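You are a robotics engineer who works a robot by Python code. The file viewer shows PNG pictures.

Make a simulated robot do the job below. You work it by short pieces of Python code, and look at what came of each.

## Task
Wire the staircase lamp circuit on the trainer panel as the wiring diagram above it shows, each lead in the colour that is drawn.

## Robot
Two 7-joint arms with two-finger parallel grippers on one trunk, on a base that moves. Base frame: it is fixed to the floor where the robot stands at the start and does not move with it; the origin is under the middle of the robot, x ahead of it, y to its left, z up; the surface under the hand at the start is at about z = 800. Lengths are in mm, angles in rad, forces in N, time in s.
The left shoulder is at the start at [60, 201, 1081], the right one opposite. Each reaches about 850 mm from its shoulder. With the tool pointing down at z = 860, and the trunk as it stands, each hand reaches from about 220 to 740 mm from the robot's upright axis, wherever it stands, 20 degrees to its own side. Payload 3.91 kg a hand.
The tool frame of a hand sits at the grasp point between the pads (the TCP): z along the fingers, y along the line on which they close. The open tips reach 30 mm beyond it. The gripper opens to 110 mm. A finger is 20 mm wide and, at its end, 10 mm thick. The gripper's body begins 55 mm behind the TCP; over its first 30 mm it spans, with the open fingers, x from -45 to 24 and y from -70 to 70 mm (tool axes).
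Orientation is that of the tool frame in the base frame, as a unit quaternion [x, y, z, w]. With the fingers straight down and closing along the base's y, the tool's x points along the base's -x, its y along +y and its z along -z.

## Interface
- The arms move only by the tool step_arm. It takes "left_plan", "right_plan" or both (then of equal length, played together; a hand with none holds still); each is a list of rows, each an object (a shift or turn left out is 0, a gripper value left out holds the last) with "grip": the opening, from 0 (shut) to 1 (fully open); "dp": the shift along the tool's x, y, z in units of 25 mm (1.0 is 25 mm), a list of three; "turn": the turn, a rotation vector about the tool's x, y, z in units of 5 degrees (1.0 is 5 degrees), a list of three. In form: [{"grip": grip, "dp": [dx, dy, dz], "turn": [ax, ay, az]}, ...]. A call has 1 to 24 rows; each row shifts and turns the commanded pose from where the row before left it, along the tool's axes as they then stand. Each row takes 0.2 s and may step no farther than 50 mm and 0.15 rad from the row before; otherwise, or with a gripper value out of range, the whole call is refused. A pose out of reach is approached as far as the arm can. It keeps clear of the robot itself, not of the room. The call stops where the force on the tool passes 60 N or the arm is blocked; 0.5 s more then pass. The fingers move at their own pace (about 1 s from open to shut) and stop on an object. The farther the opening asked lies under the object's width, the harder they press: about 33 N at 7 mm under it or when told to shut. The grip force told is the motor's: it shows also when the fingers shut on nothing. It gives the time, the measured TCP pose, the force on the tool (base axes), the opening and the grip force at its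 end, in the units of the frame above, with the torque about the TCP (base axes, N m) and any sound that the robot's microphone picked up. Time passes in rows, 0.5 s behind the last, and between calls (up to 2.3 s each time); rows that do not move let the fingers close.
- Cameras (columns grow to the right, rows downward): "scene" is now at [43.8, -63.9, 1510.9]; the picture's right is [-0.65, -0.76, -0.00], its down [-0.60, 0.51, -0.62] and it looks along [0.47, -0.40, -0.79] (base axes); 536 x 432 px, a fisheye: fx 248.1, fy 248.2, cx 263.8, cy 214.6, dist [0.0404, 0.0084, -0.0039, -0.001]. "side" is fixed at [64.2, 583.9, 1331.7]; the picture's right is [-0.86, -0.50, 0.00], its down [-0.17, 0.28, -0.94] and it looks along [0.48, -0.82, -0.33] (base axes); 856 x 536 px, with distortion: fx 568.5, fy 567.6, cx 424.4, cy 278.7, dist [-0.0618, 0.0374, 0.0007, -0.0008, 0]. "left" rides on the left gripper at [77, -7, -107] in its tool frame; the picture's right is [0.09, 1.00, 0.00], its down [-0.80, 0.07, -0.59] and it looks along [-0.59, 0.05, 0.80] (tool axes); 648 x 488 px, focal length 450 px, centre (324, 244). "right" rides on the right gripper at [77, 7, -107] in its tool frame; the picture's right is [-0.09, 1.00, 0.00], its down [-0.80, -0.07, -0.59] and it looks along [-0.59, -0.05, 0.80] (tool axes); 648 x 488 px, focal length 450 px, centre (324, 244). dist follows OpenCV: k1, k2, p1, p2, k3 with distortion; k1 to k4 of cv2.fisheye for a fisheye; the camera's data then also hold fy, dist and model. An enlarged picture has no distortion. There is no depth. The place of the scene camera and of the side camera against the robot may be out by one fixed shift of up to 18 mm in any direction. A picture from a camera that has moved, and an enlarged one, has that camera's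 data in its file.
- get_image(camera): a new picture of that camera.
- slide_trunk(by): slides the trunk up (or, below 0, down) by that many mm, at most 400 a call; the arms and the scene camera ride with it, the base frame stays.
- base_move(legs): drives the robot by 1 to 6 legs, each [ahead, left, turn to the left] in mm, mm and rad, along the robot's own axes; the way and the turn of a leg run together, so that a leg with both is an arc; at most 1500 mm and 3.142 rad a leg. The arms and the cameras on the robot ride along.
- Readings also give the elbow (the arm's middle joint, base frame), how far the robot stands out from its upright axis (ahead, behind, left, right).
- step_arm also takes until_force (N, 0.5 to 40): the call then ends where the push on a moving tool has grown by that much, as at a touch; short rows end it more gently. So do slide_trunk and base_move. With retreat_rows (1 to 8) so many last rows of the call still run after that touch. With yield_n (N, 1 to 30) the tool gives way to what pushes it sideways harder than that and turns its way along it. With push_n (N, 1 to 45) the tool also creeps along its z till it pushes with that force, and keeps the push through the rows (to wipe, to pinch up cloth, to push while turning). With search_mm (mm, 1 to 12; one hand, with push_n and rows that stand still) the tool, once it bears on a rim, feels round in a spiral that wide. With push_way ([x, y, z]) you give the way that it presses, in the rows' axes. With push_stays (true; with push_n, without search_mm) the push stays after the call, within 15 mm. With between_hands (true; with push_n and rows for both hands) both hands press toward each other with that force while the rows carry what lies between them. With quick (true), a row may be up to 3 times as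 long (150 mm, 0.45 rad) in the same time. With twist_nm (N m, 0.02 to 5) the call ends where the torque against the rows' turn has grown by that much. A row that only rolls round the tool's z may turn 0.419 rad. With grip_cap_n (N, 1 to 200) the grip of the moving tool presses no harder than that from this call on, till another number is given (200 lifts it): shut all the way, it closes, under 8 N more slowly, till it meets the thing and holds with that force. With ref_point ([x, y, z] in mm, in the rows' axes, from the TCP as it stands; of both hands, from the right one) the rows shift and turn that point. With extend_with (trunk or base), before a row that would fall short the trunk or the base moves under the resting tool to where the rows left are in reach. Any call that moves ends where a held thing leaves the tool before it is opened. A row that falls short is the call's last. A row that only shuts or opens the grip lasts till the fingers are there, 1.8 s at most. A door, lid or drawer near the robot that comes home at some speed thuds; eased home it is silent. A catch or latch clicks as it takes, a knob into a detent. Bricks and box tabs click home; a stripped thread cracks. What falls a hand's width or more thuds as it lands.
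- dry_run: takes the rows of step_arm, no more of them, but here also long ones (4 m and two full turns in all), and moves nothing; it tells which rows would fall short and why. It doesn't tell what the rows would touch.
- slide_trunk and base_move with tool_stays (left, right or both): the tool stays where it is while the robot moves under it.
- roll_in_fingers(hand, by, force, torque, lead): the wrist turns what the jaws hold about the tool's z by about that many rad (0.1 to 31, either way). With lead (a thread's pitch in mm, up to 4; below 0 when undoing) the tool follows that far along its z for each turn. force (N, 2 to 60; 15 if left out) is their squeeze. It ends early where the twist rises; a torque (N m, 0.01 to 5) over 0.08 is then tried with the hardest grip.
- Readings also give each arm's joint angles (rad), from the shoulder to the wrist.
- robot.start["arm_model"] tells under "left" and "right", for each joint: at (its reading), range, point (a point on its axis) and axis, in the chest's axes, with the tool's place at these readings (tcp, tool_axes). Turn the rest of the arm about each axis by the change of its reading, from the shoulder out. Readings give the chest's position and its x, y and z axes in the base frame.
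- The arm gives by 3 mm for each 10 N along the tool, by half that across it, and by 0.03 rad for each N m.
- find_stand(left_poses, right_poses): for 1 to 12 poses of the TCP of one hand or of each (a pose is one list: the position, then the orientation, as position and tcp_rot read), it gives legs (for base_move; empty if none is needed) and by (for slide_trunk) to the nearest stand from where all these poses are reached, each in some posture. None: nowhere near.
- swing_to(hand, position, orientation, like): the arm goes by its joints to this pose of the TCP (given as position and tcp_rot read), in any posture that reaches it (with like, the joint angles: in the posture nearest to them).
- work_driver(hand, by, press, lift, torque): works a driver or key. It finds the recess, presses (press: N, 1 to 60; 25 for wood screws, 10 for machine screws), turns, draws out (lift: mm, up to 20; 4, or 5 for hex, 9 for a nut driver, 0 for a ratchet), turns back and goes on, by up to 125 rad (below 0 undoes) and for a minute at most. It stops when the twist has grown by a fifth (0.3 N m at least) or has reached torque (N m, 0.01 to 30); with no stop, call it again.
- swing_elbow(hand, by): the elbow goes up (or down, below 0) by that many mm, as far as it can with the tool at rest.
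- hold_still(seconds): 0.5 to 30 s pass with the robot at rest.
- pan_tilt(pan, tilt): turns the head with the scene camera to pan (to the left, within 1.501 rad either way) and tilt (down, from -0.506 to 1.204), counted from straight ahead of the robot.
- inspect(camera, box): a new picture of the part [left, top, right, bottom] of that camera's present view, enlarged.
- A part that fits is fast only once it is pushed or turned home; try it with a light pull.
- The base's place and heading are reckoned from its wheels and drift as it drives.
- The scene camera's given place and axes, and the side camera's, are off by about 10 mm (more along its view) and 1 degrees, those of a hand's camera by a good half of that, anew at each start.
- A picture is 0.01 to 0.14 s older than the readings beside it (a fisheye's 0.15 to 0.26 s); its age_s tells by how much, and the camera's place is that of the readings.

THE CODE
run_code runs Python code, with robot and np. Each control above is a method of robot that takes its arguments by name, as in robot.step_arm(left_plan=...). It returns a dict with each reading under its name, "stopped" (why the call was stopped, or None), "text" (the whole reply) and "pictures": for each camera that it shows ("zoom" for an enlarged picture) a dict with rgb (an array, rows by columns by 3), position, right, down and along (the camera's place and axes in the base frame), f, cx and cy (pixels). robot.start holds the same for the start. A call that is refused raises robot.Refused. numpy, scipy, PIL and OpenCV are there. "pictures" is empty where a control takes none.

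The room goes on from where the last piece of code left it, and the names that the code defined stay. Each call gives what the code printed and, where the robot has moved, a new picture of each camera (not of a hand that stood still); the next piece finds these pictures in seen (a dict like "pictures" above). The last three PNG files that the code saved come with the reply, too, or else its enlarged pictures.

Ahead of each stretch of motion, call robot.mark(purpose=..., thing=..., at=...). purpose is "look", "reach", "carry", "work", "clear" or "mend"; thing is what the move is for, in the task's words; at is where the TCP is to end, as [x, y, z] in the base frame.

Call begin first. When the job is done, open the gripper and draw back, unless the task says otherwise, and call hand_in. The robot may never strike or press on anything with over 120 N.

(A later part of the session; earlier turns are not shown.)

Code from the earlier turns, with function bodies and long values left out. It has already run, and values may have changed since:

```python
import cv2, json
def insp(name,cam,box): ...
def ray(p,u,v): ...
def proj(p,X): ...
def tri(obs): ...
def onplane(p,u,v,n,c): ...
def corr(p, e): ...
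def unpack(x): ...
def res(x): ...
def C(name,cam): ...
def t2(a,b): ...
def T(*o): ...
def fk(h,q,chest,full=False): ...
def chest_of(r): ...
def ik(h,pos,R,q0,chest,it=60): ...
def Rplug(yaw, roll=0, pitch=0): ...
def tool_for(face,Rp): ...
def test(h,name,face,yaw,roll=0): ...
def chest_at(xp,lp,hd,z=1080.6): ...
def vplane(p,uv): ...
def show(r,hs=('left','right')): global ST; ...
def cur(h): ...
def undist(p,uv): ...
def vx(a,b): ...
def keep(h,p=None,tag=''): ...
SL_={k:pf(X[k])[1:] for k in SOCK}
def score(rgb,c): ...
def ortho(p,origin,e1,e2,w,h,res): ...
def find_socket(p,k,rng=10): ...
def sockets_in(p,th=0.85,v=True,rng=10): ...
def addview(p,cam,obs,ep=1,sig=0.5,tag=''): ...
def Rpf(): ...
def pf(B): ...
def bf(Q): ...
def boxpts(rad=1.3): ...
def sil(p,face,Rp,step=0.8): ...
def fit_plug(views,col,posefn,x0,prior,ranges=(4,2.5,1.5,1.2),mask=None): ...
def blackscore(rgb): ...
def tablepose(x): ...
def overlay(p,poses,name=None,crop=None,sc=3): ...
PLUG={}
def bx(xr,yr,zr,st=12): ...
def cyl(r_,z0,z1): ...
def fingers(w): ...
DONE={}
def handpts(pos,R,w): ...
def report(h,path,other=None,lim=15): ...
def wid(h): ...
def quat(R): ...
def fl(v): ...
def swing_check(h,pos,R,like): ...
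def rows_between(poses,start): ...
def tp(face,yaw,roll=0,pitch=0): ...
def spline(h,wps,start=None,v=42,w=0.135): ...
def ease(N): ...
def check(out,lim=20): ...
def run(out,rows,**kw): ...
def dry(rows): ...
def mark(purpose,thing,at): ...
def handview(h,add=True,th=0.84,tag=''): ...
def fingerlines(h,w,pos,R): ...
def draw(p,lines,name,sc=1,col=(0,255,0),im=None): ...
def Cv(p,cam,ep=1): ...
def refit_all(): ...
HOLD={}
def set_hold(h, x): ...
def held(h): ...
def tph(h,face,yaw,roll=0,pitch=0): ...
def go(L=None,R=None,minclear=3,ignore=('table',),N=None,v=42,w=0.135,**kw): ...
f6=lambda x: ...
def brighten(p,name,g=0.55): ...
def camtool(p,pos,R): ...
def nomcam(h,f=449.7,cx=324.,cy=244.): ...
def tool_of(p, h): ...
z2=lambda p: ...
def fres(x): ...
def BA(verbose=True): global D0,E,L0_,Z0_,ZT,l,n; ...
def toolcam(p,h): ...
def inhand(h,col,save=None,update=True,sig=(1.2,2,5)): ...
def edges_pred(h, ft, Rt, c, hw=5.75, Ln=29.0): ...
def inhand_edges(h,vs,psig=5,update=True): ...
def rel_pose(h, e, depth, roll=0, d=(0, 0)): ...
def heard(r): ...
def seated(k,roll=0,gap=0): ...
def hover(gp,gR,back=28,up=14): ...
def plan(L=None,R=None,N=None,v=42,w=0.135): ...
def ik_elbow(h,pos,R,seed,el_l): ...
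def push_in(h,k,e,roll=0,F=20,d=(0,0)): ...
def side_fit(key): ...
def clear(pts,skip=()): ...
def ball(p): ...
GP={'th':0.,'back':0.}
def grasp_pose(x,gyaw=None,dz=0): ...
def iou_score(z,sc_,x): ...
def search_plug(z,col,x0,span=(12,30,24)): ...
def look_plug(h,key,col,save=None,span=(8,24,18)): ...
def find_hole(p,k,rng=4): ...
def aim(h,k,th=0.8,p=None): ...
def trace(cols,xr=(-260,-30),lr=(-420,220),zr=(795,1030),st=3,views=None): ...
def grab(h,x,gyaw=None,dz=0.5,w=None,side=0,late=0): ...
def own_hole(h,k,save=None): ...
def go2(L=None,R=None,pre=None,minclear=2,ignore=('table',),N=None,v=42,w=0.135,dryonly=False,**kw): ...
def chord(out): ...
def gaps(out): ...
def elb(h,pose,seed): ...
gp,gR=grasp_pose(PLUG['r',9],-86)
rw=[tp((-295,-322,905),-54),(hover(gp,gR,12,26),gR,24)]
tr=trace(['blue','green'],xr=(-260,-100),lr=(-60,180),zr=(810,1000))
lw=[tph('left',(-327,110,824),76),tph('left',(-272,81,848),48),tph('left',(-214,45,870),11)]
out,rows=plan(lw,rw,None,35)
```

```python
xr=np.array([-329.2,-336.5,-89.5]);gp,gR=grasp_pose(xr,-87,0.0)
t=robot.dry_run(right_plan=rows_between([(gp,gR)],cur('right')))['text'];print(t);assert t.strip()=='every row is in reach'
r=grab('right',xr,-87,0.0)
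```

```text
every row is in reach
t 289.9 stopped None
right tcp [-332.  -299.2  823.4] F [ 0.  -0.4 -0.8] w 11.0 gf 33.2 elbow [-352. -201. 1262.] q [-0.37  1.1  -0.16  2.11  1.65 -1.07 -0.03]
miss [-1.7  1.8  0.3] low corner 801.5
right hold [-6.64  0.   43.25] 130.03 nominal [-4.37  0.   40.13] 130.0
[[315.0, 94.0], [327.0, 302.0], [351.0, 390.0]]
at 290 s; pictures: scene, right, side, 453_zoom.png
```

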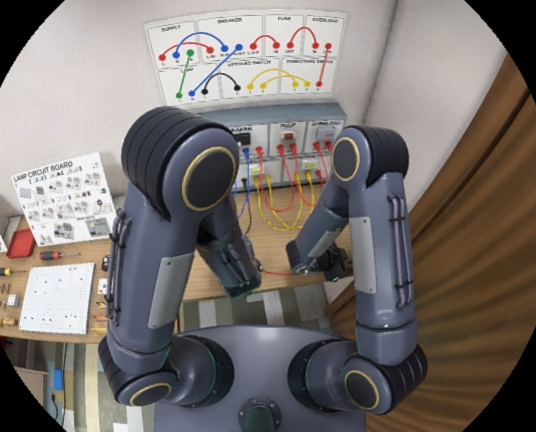

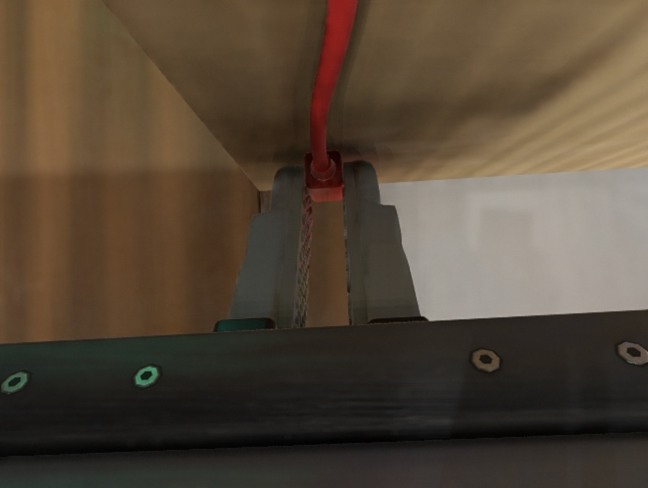

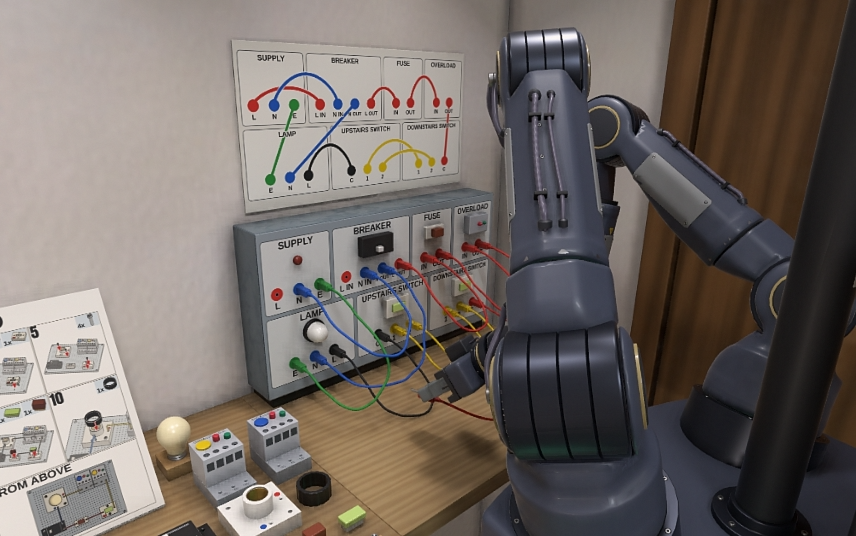

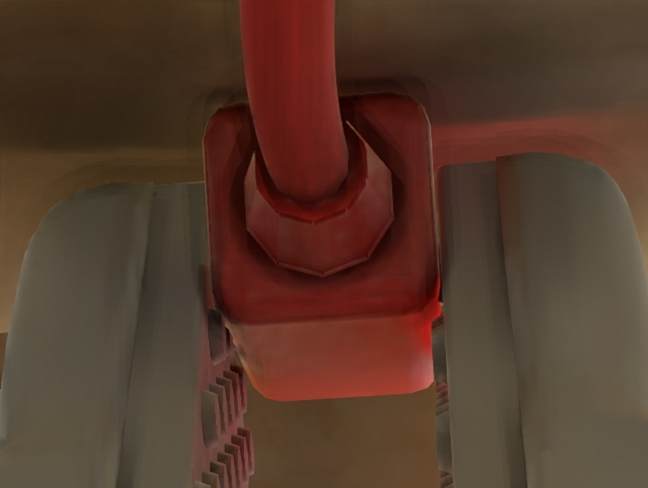

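```python
ft,Rt=HOLD['right'];HOLD['right']=(ft-Rt[:,0]*1.5,Rt)
inhand_edges('right',[98,313,398])
rw=[tph('right',(-326,-330,826),-81),tph('right',(-285,-258,892),-46),tph('right',(-222,-110,988),-11),tph('right',(-130,12,1012),0),tph('right',(-44,*SL_['BLI']),0)]
lw=[tph('left',(-222,90,920),6),tph('left',(-200,160,997),0),tph('left',(-115,172,1010),0),tph('left',(-44,*SL_['SL']),0)]
for lag in (3,4,5,6):
    LAG={'left':lag};out,rows=plan(lw,rw,None,35);print(lag,chord(out),gaps(out));print(robot.dry_run(**{h+'_plan':rows[h][:24] for h in rows})['text'][:200])
LAG={}
report('right',[tph('right',(0,*SL_['BLI']),0)+(w_,) for w_ in(11,24)],None,20)
report('left',[tph('left',(0,*SL_['SL']),0)+(w_,) for w_ in(11,24)],None,20)
```

```text
right along,up,nose-down [-0.13  0.72 -0.11] pred [[314.0, 99.0], [327.0, 310.0], [351.0, 398.0]]
3 [357. 348. 335. 329. 332. 336. 341. 341. 328. 306. 288. 267. 241. 212. 185. 162. 143. 136. 135.] [ 43.  37.  29.  35.  58.  83. 113. 141. 154. 153. 152. 134. 105.  78.  53.  35.  26.  24.  23.]
every row is in reach
4 [357. 348. 335. 320. 312. 313. 313. 312. 309. 295. 275. 255. 230. 205. 181. 162. 143. 136. 135.] [ 43.  37.  29.  21.  29.  51.  76. 106. 131. 142. 138. 128. 102.  73.  50.  35.  26.  24.  23.]
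every row is in reach
5 [357. 348. 335. 320. 303. 294. 291. 286. 282. 277. 265. 244. 219. 195. 175. 160. 143. 136. 135.] [ 43.  37.  29.  21.  15.  23.  44.  68.  97. 120. 128. 118.  98.  73.  51.  37.  26.  24.  23.]
every row is in reach
6 [357. 348. 335. 320. 303. 285. 273. 265. 257. 252. 248. 235. 210. 187. 168. 156. 143. 136. 135.] [ 43.  37.  29.  21.  15.  10.  22.  42.  65.  89. 108. 110.  91.  71.  53.  40.  29.  24.  23.]
every row is in reach
right clearances {'brk': (6.9, 0), 'panel': (6.3, 0), 'plugBNI': (6.3, 1)}
left clearances {'sup': (16.5, 1), 'panel': (3.8, 1), 'plugSN': (6.2, 1)}
at 290 s; pictures: scene, side
```

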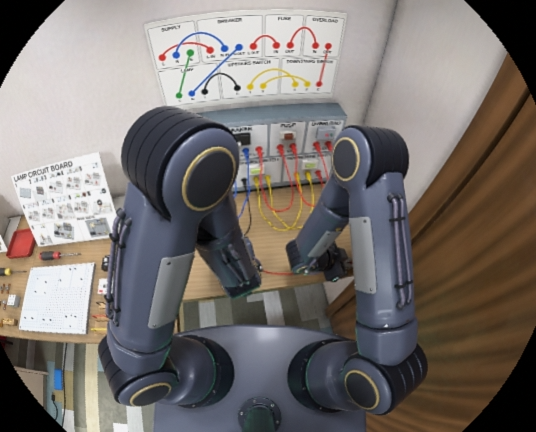

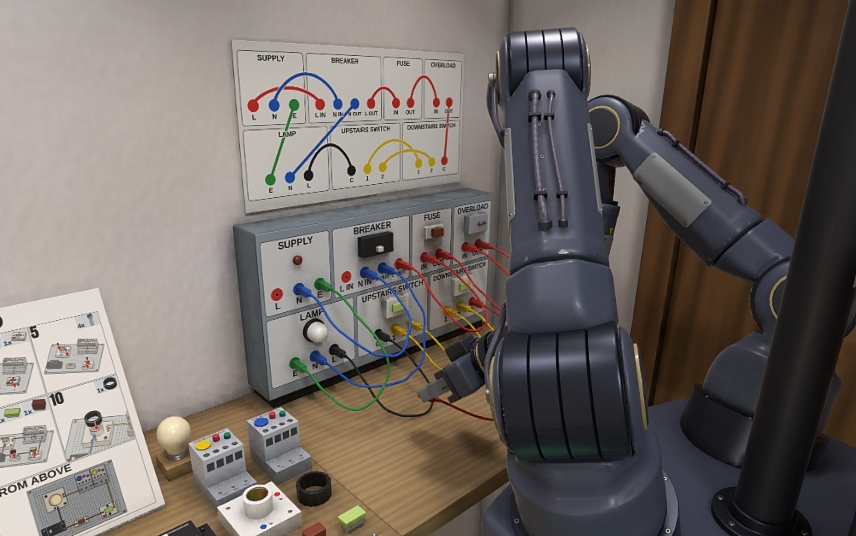

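```python
mark('carry','last red lead to supply L and breaker L IN',tph('right',(0,*SL_['BLI']),0)[0])
LAG={'left':3};r=go2(L=lw,R=rw,v=35);LAG={}
er=aim('right','BLI');er2=own_hole('right','BLI','o1.png');el=aim('left','SL');el2=own_hole('left','SL','o2.png')
```

```text
left clearances {'other': (-2.0, 18)}
right clearances {'other': (-2.0, 18)}
t 294.9 stopped None
left tcp [ -74.4  163.8 1021.3] F [0.2 0.1 0.9] w 11.0 gf 32.8 elbow [-430.  228. 1391.] q [-0.4   0.4  -0.49  2.07 -2.33  0.28  2.3 ]
right tcp [ -79.7   27.6 1021.7] F [ 0.1 -0.4 -0.6] w 11.0 gf 32.9 elbow [-419. -155. 1335.] q [-0.69  0.9   0.04  1.56  1.58 -0.63 -1.45]
left rows 19 miss [ 2.8 -0.1 -0.4] [-0.01 -0.13 -0.22]
right rows 19 miss [ 0.  -1.5 -0.1] [ 0.02  0.11 -0.17]
BLI seen [('SL', [-0.2, -1.1], 0.99)] face rel. socket (picture) [-43.54  -0.63  -0.61] (reading) [-44.    -1.55  -0.18]
BLI hole off [ 0.4 -1. ] 0.85 face rel socket [-43.54  -1.28  -0.73]
NO SOCKET SEEN
SL seen [] face rel. socket (picture) [-41.23  -1.28  -0.23] (reading) [-41.14  -0.27  -0.33]
SL hole off [-0.9 -0. ] 0.92 face rel socket [-41.23  -0.38  -0.23]
at 295 s; pictures: scene, right, left, side, o1.png, o2.png
```

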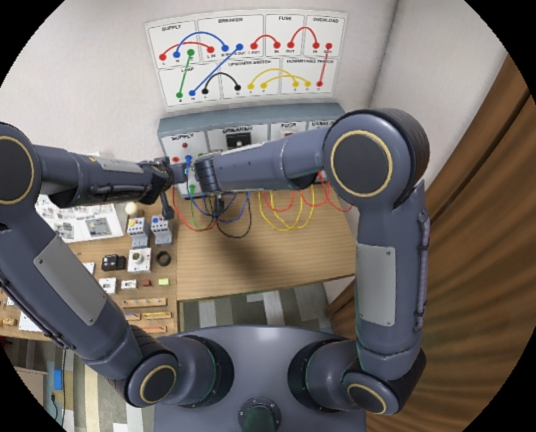

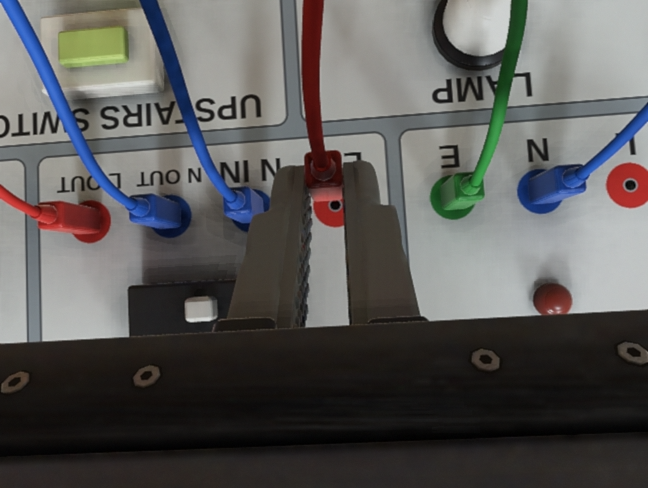

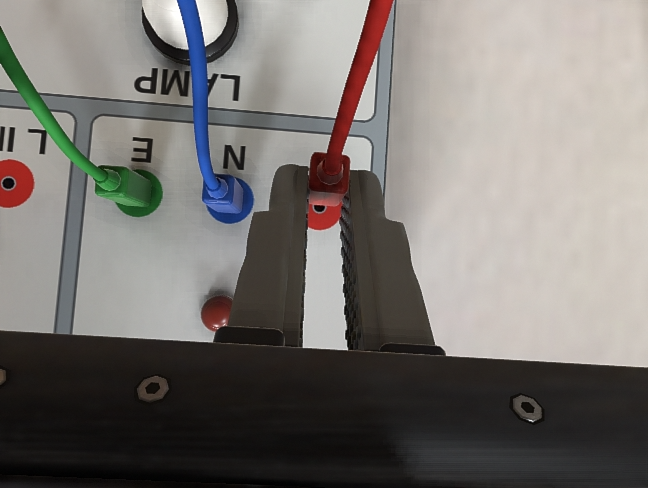

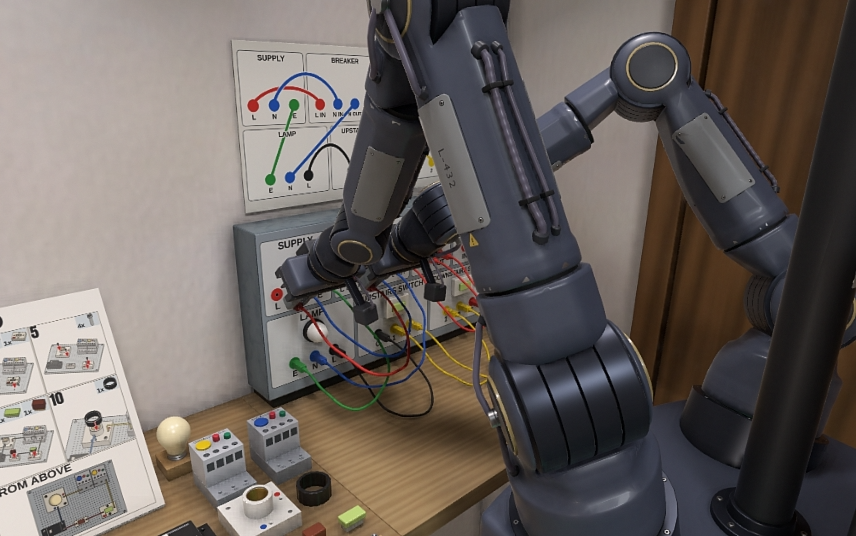

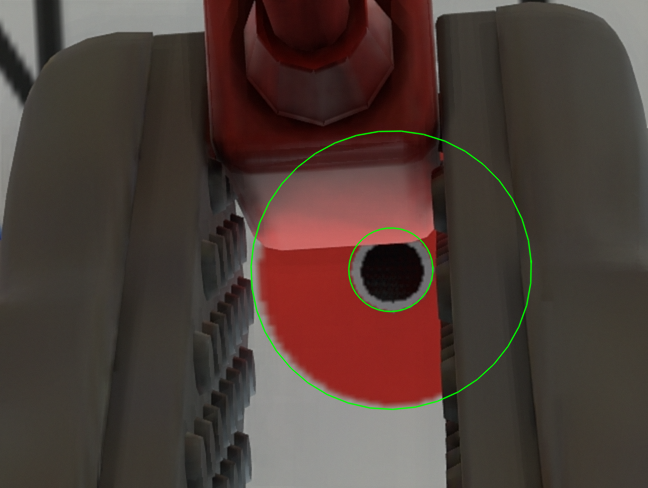

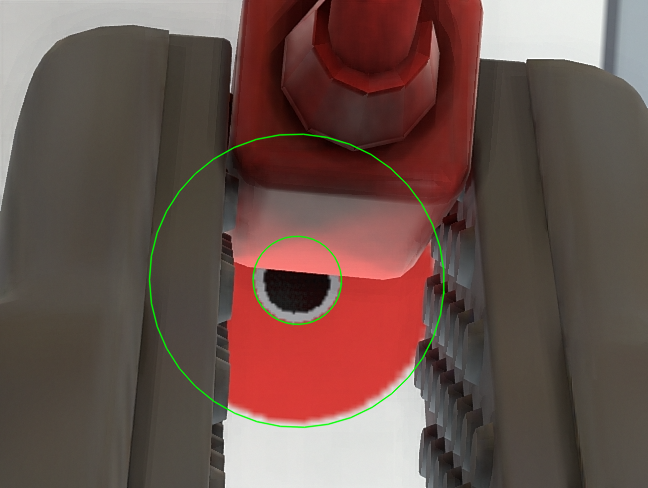

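```python
ok=push_in('right','BLI',er2,d=(0,0.3));print(ok)
if ok:
    el2=own_hole('left','SL');ok2=push_in('left','SL',el2,d=(0,0.1));print(ok2)
```

```text
t 299.5 stopped stopped in row 20 (right hand): the force on the tool changed by as much as was asked; the commanded pose now lies on the row's line, as far along as the tool got
right tcp [ -37.4   29.9 1023.2] F [-4.  -2.1  1.1] w 10.9 gf 32.6 elbow [-394. -152. 1310.] q [-0.63  0.98  0.09  1.37  1.68 -0.63 -1.64]
BLI face rel socket [-1.91  0.76  0.94] ['heard: snap']
True
SL hole off [-0.9 -0.1] 0.91 face rel socket [-41.04  -0.49  -0.08]
t 303.8 stopped stopped in row 18 (left hand): the force on the tool changed by as much as was asked; the commanded pose now lies on the row's line, as far along as the tool got
left tcp [ -34.9  164.3 1022.8] F [-3.8  0.4  0.6] w 10.9 gf 32.6 elbow [-405.  210. 1380.] q [-0.4   0.5  -0.54  1.92 -2.23  0.18  2.22]
SL face rel socket [-1.94  0.1   0.78] ['heard: snap']
True
at 304 s; pictures: scene, right, left, side, 468_zoom.png
```

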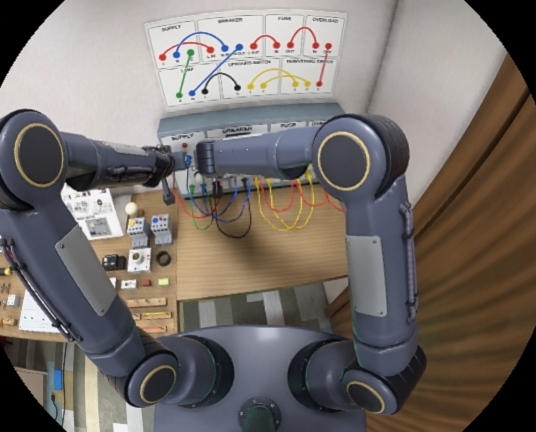

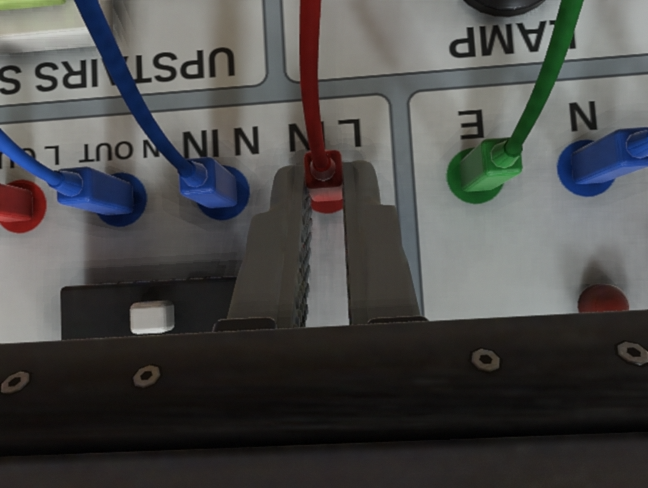

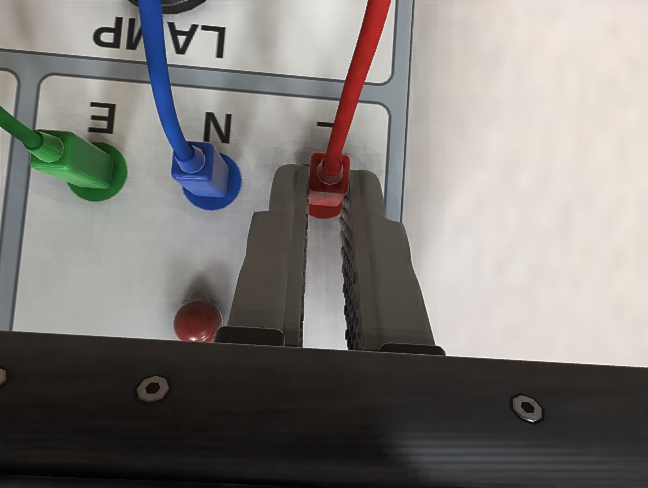

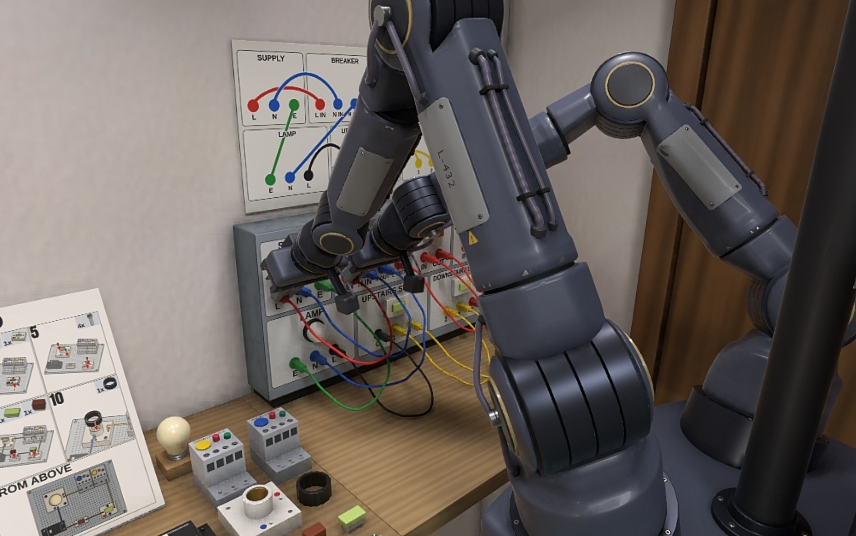

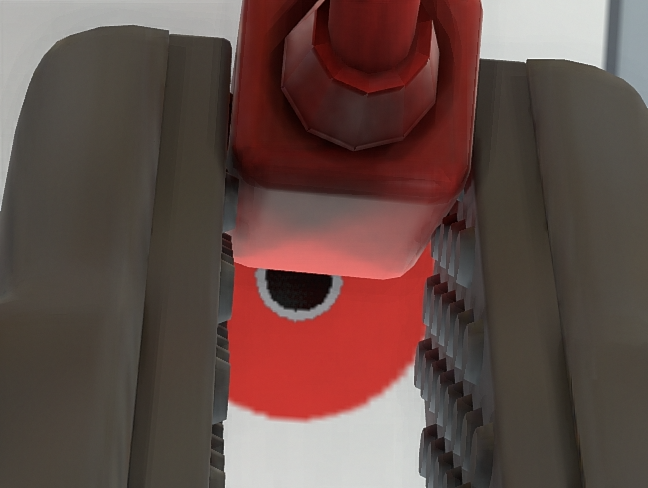

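```python
pr_,Rr=cur('right');pl_,Rl=cur('left')
rw=[(pr_-Rr[:,2]*45,Rr,24),tp((-135,-55,1050),0)+(45,),tp((-225,-190,1045),-4)+(80,)]
lw=[(pl_-Rl[:,2]*45,Rl,24),tp((-135,160,1050),0)+(40,),tp((-225,140,1045),0)+(80,)]
mark('clear','the wired trainer panel',rw[-1][0])
r=go2(L=lw,R=rw,pre={'left':24,'right':24},v=36)
```

```text
left clearances {'plugSN': (11.3, 0), 'plugSL': (4.7, 0), 'other': (-1.8, 0)}
right clearances {'brk': (5.5, 0), 'plugBNI': (11.9, 0), 'plugBLI': (4.7, 0), 'other': (-1.8, 0)}
t 307.8 stopped None
left tcp [-258.8  136.9 1064.1] F [ 0.5  0.3 -0.4] w 79.8 gf 0.1 elbow [-549.  356. 1377.] q [-1.17 -0.15 -0.69  2.56 -1.67  0.81  1.83]
right tcp [-256.8 -189.3 1066.6] F [ 0.6 -0.6  0.4] w 79.7 gf 0.1 elbow [-617. -302. 1403.] q [-0.48  0.12 -0.04  2.36  1.35 -0.48 -1.34]
left rows 13 miss [-0.2 -3.1 -3.4] [ 0.15 -0.62  0.09]
right rows 13 miss [ 1.7 -1.6 -0.9] [-0.02  0.05 -0.42]
at 308 s; pictures: scene, right, left, side
```

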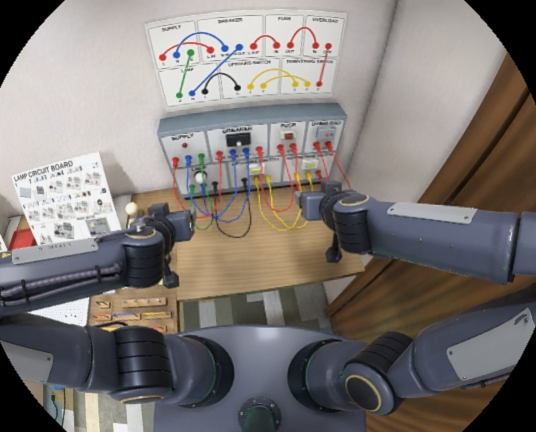

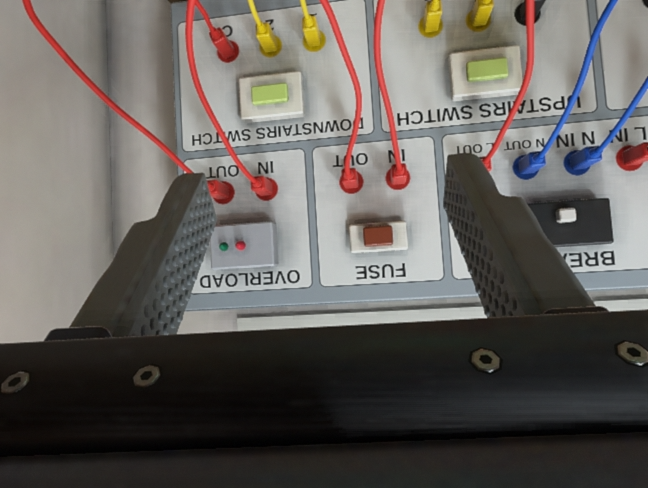

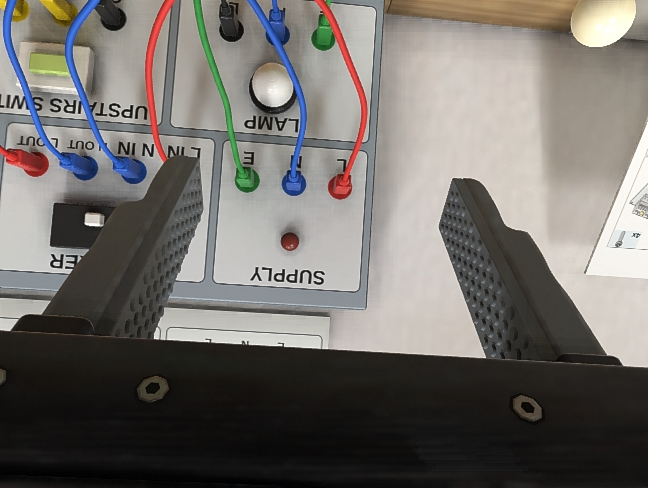

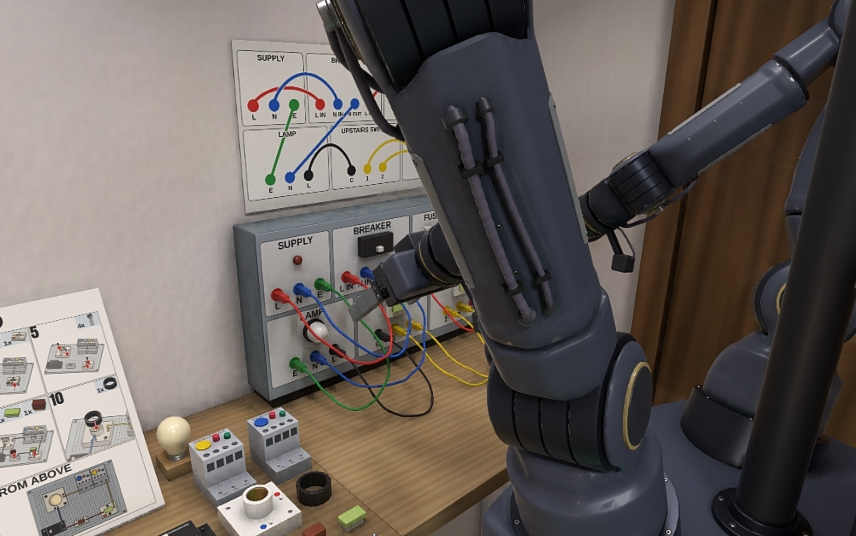

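```python
from PIL import Image
a=robot.inspect(camera='scene',box=[140,5,360,115])['pictures']['zoom'];b=robot.inspect(camera='scene',box=[150,110,366,245])['pictures']['zoom']
A=Image.fromarray(a['rgb']);B=Image.fromarray(b['rgb'])
im=Image.new('RGB',(max(A.width,B.width),A.height+B.height));im.paste(A,(0,0));im.paste(B,(0,A.height));im.resize((im.width*2,im.height*2),Image.LANCZOS).save('f1.png')
def sheet(cam,keys,half,name,cols=5):
    c0=Cv(robot.get_image(camera=cam)['pictures'][cam],cam);T=[]
    for k in keys:
        u,v=proj(c0,bf([-14,*SL_[k]]))
        z=Cv(robot.inspect(camera=cam,box=[int(u-half),int(v-half),int(u+half),int(v+half)])['pictures']['zoom'],cam)
        o=overlay(z,[seated(k)],sc=1);o=o if isinstance(o,Image.Image) else Image.fromarray(np.asarray(o))
        o=np.array(o.resize((260,260)));cv2.putText(o,k,(4,22),0,.8,(255,0,255),2);T.append(o)
    while len(T)%cols: T.append(np.zeros_like(T[0]))
    Image.fromarray(np.vstack([np.hstack(T[i:i+cols]) for i in range(0,len(T),cols)])).save(name)
sheet('scene',list(SL_),9,'f2.png')
print(len(DONE),DONE)
```

```text
20 {'OO': 'red', 'DC': 'red', 'D1': 'yellow', 'U1': 'yellow', 'UC': 'black', 'LL': 'black', 'BNO': 'blue', 'LN': 'blue', 'D2': 'yellow', 'U2': 'yellow', 'FI': 'red', 'BLO': 'red', 'LE': 'green', 'SE': 'green', 'BNI': 'blue', 'SN': 'blue', 'OI': 'red', 'FO': 'red', 'BLI': 'red', 'SL': 'red'}
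at 308 s; pictures: f2.png
```

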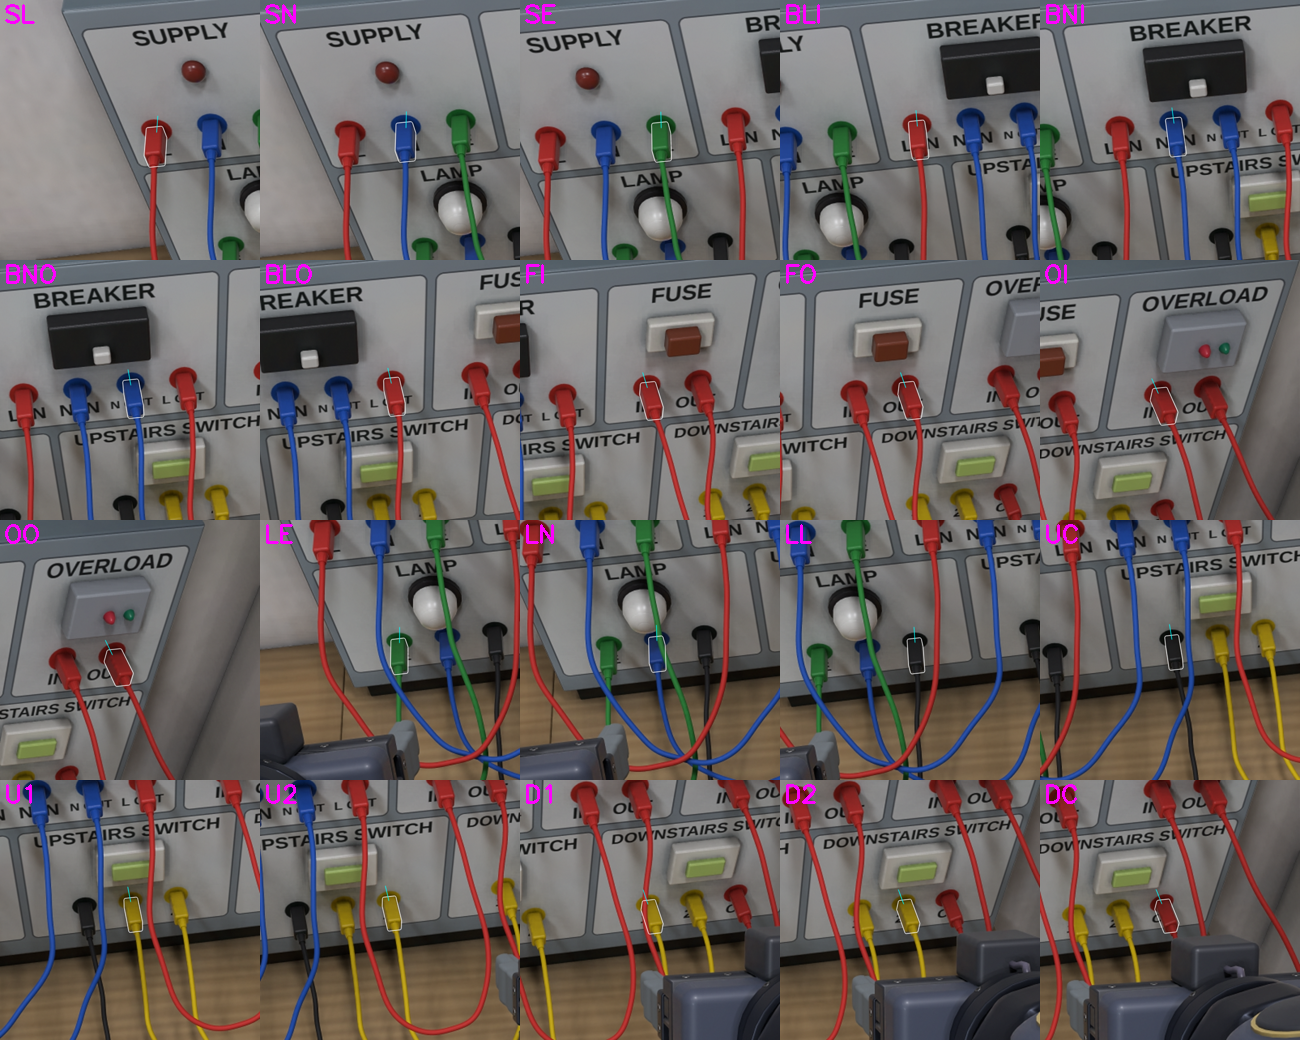

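View /tmp/f1.png

```text
The path /tmp/f1.png does not exist. Please provide a valid path.
```

```python
im.save('g1.png')
s0=robot.start['pictures']['side']['rgb'];s1=robot.get_image(camera='side')['pictures']['side']['rgb']
Image.fromarray(np.hstack([s0[180:536,0:520],s1[180:536,0:520]])).resize((1560,534),Image.LANCZOS).save('g2.png')
z=robot.inspect(camera='side',box=[255,250,500,425])['pictures']['zoom'];Image.fromarray(z['rgb']).save('g3.png')
```

```text
at 308 s; pictures: g1.png, g2.png, g3.png
```

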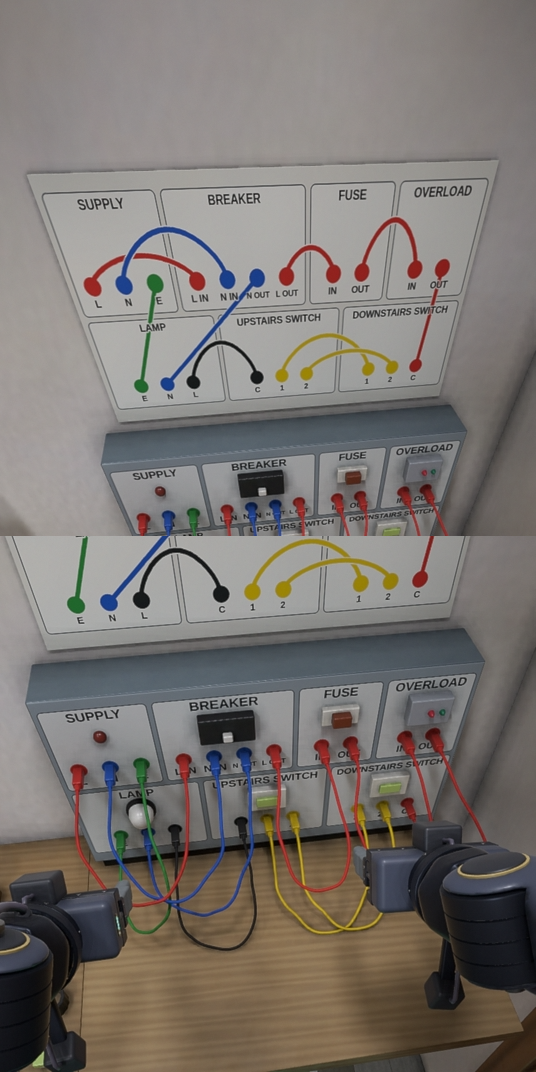

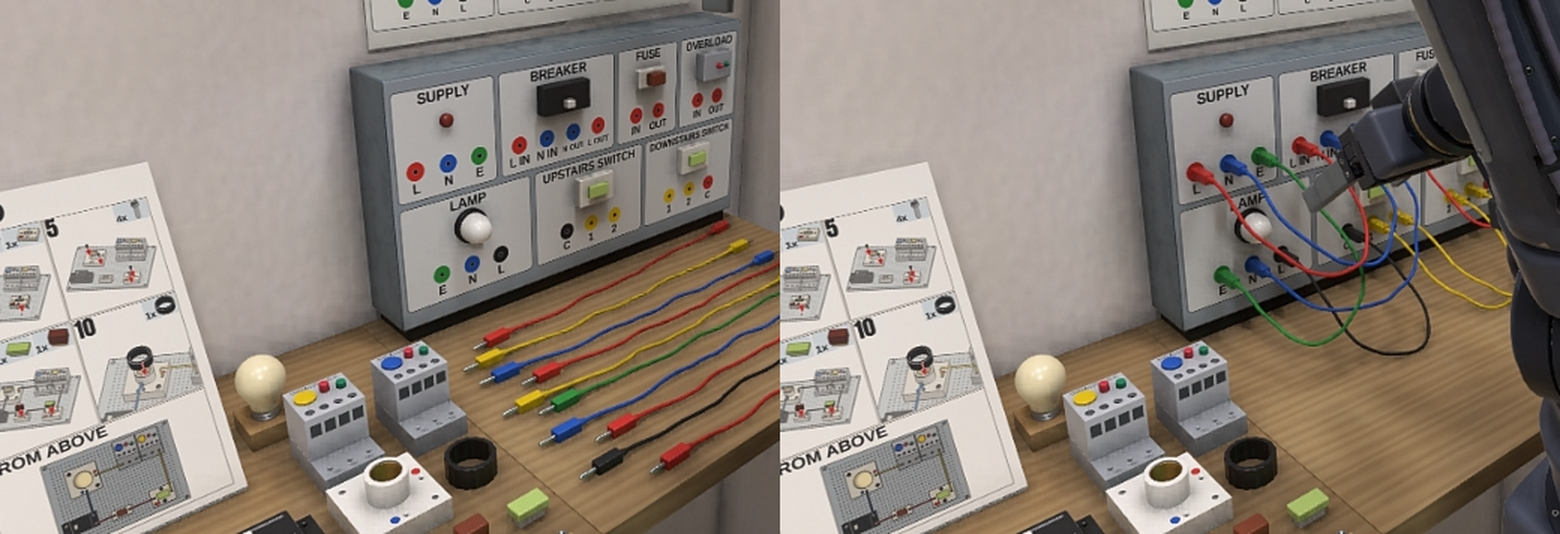

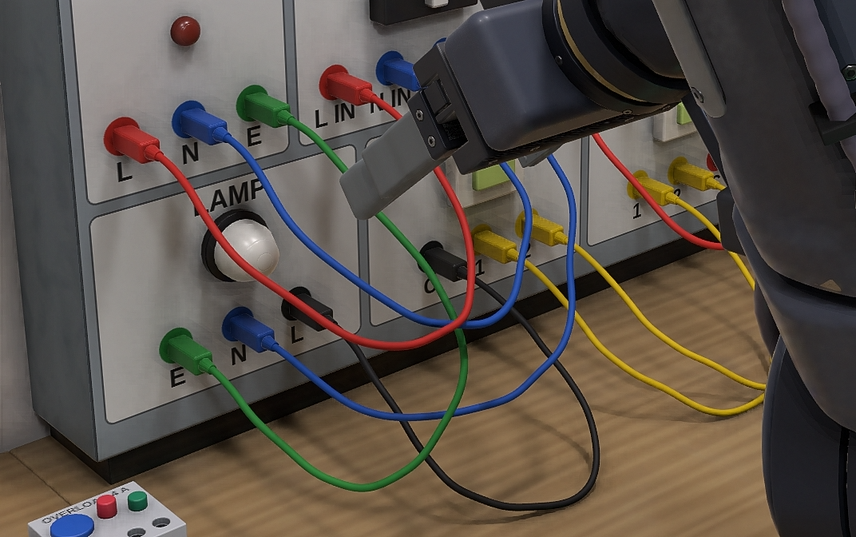

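Request:
hand_in()

```text
Handed in.
```

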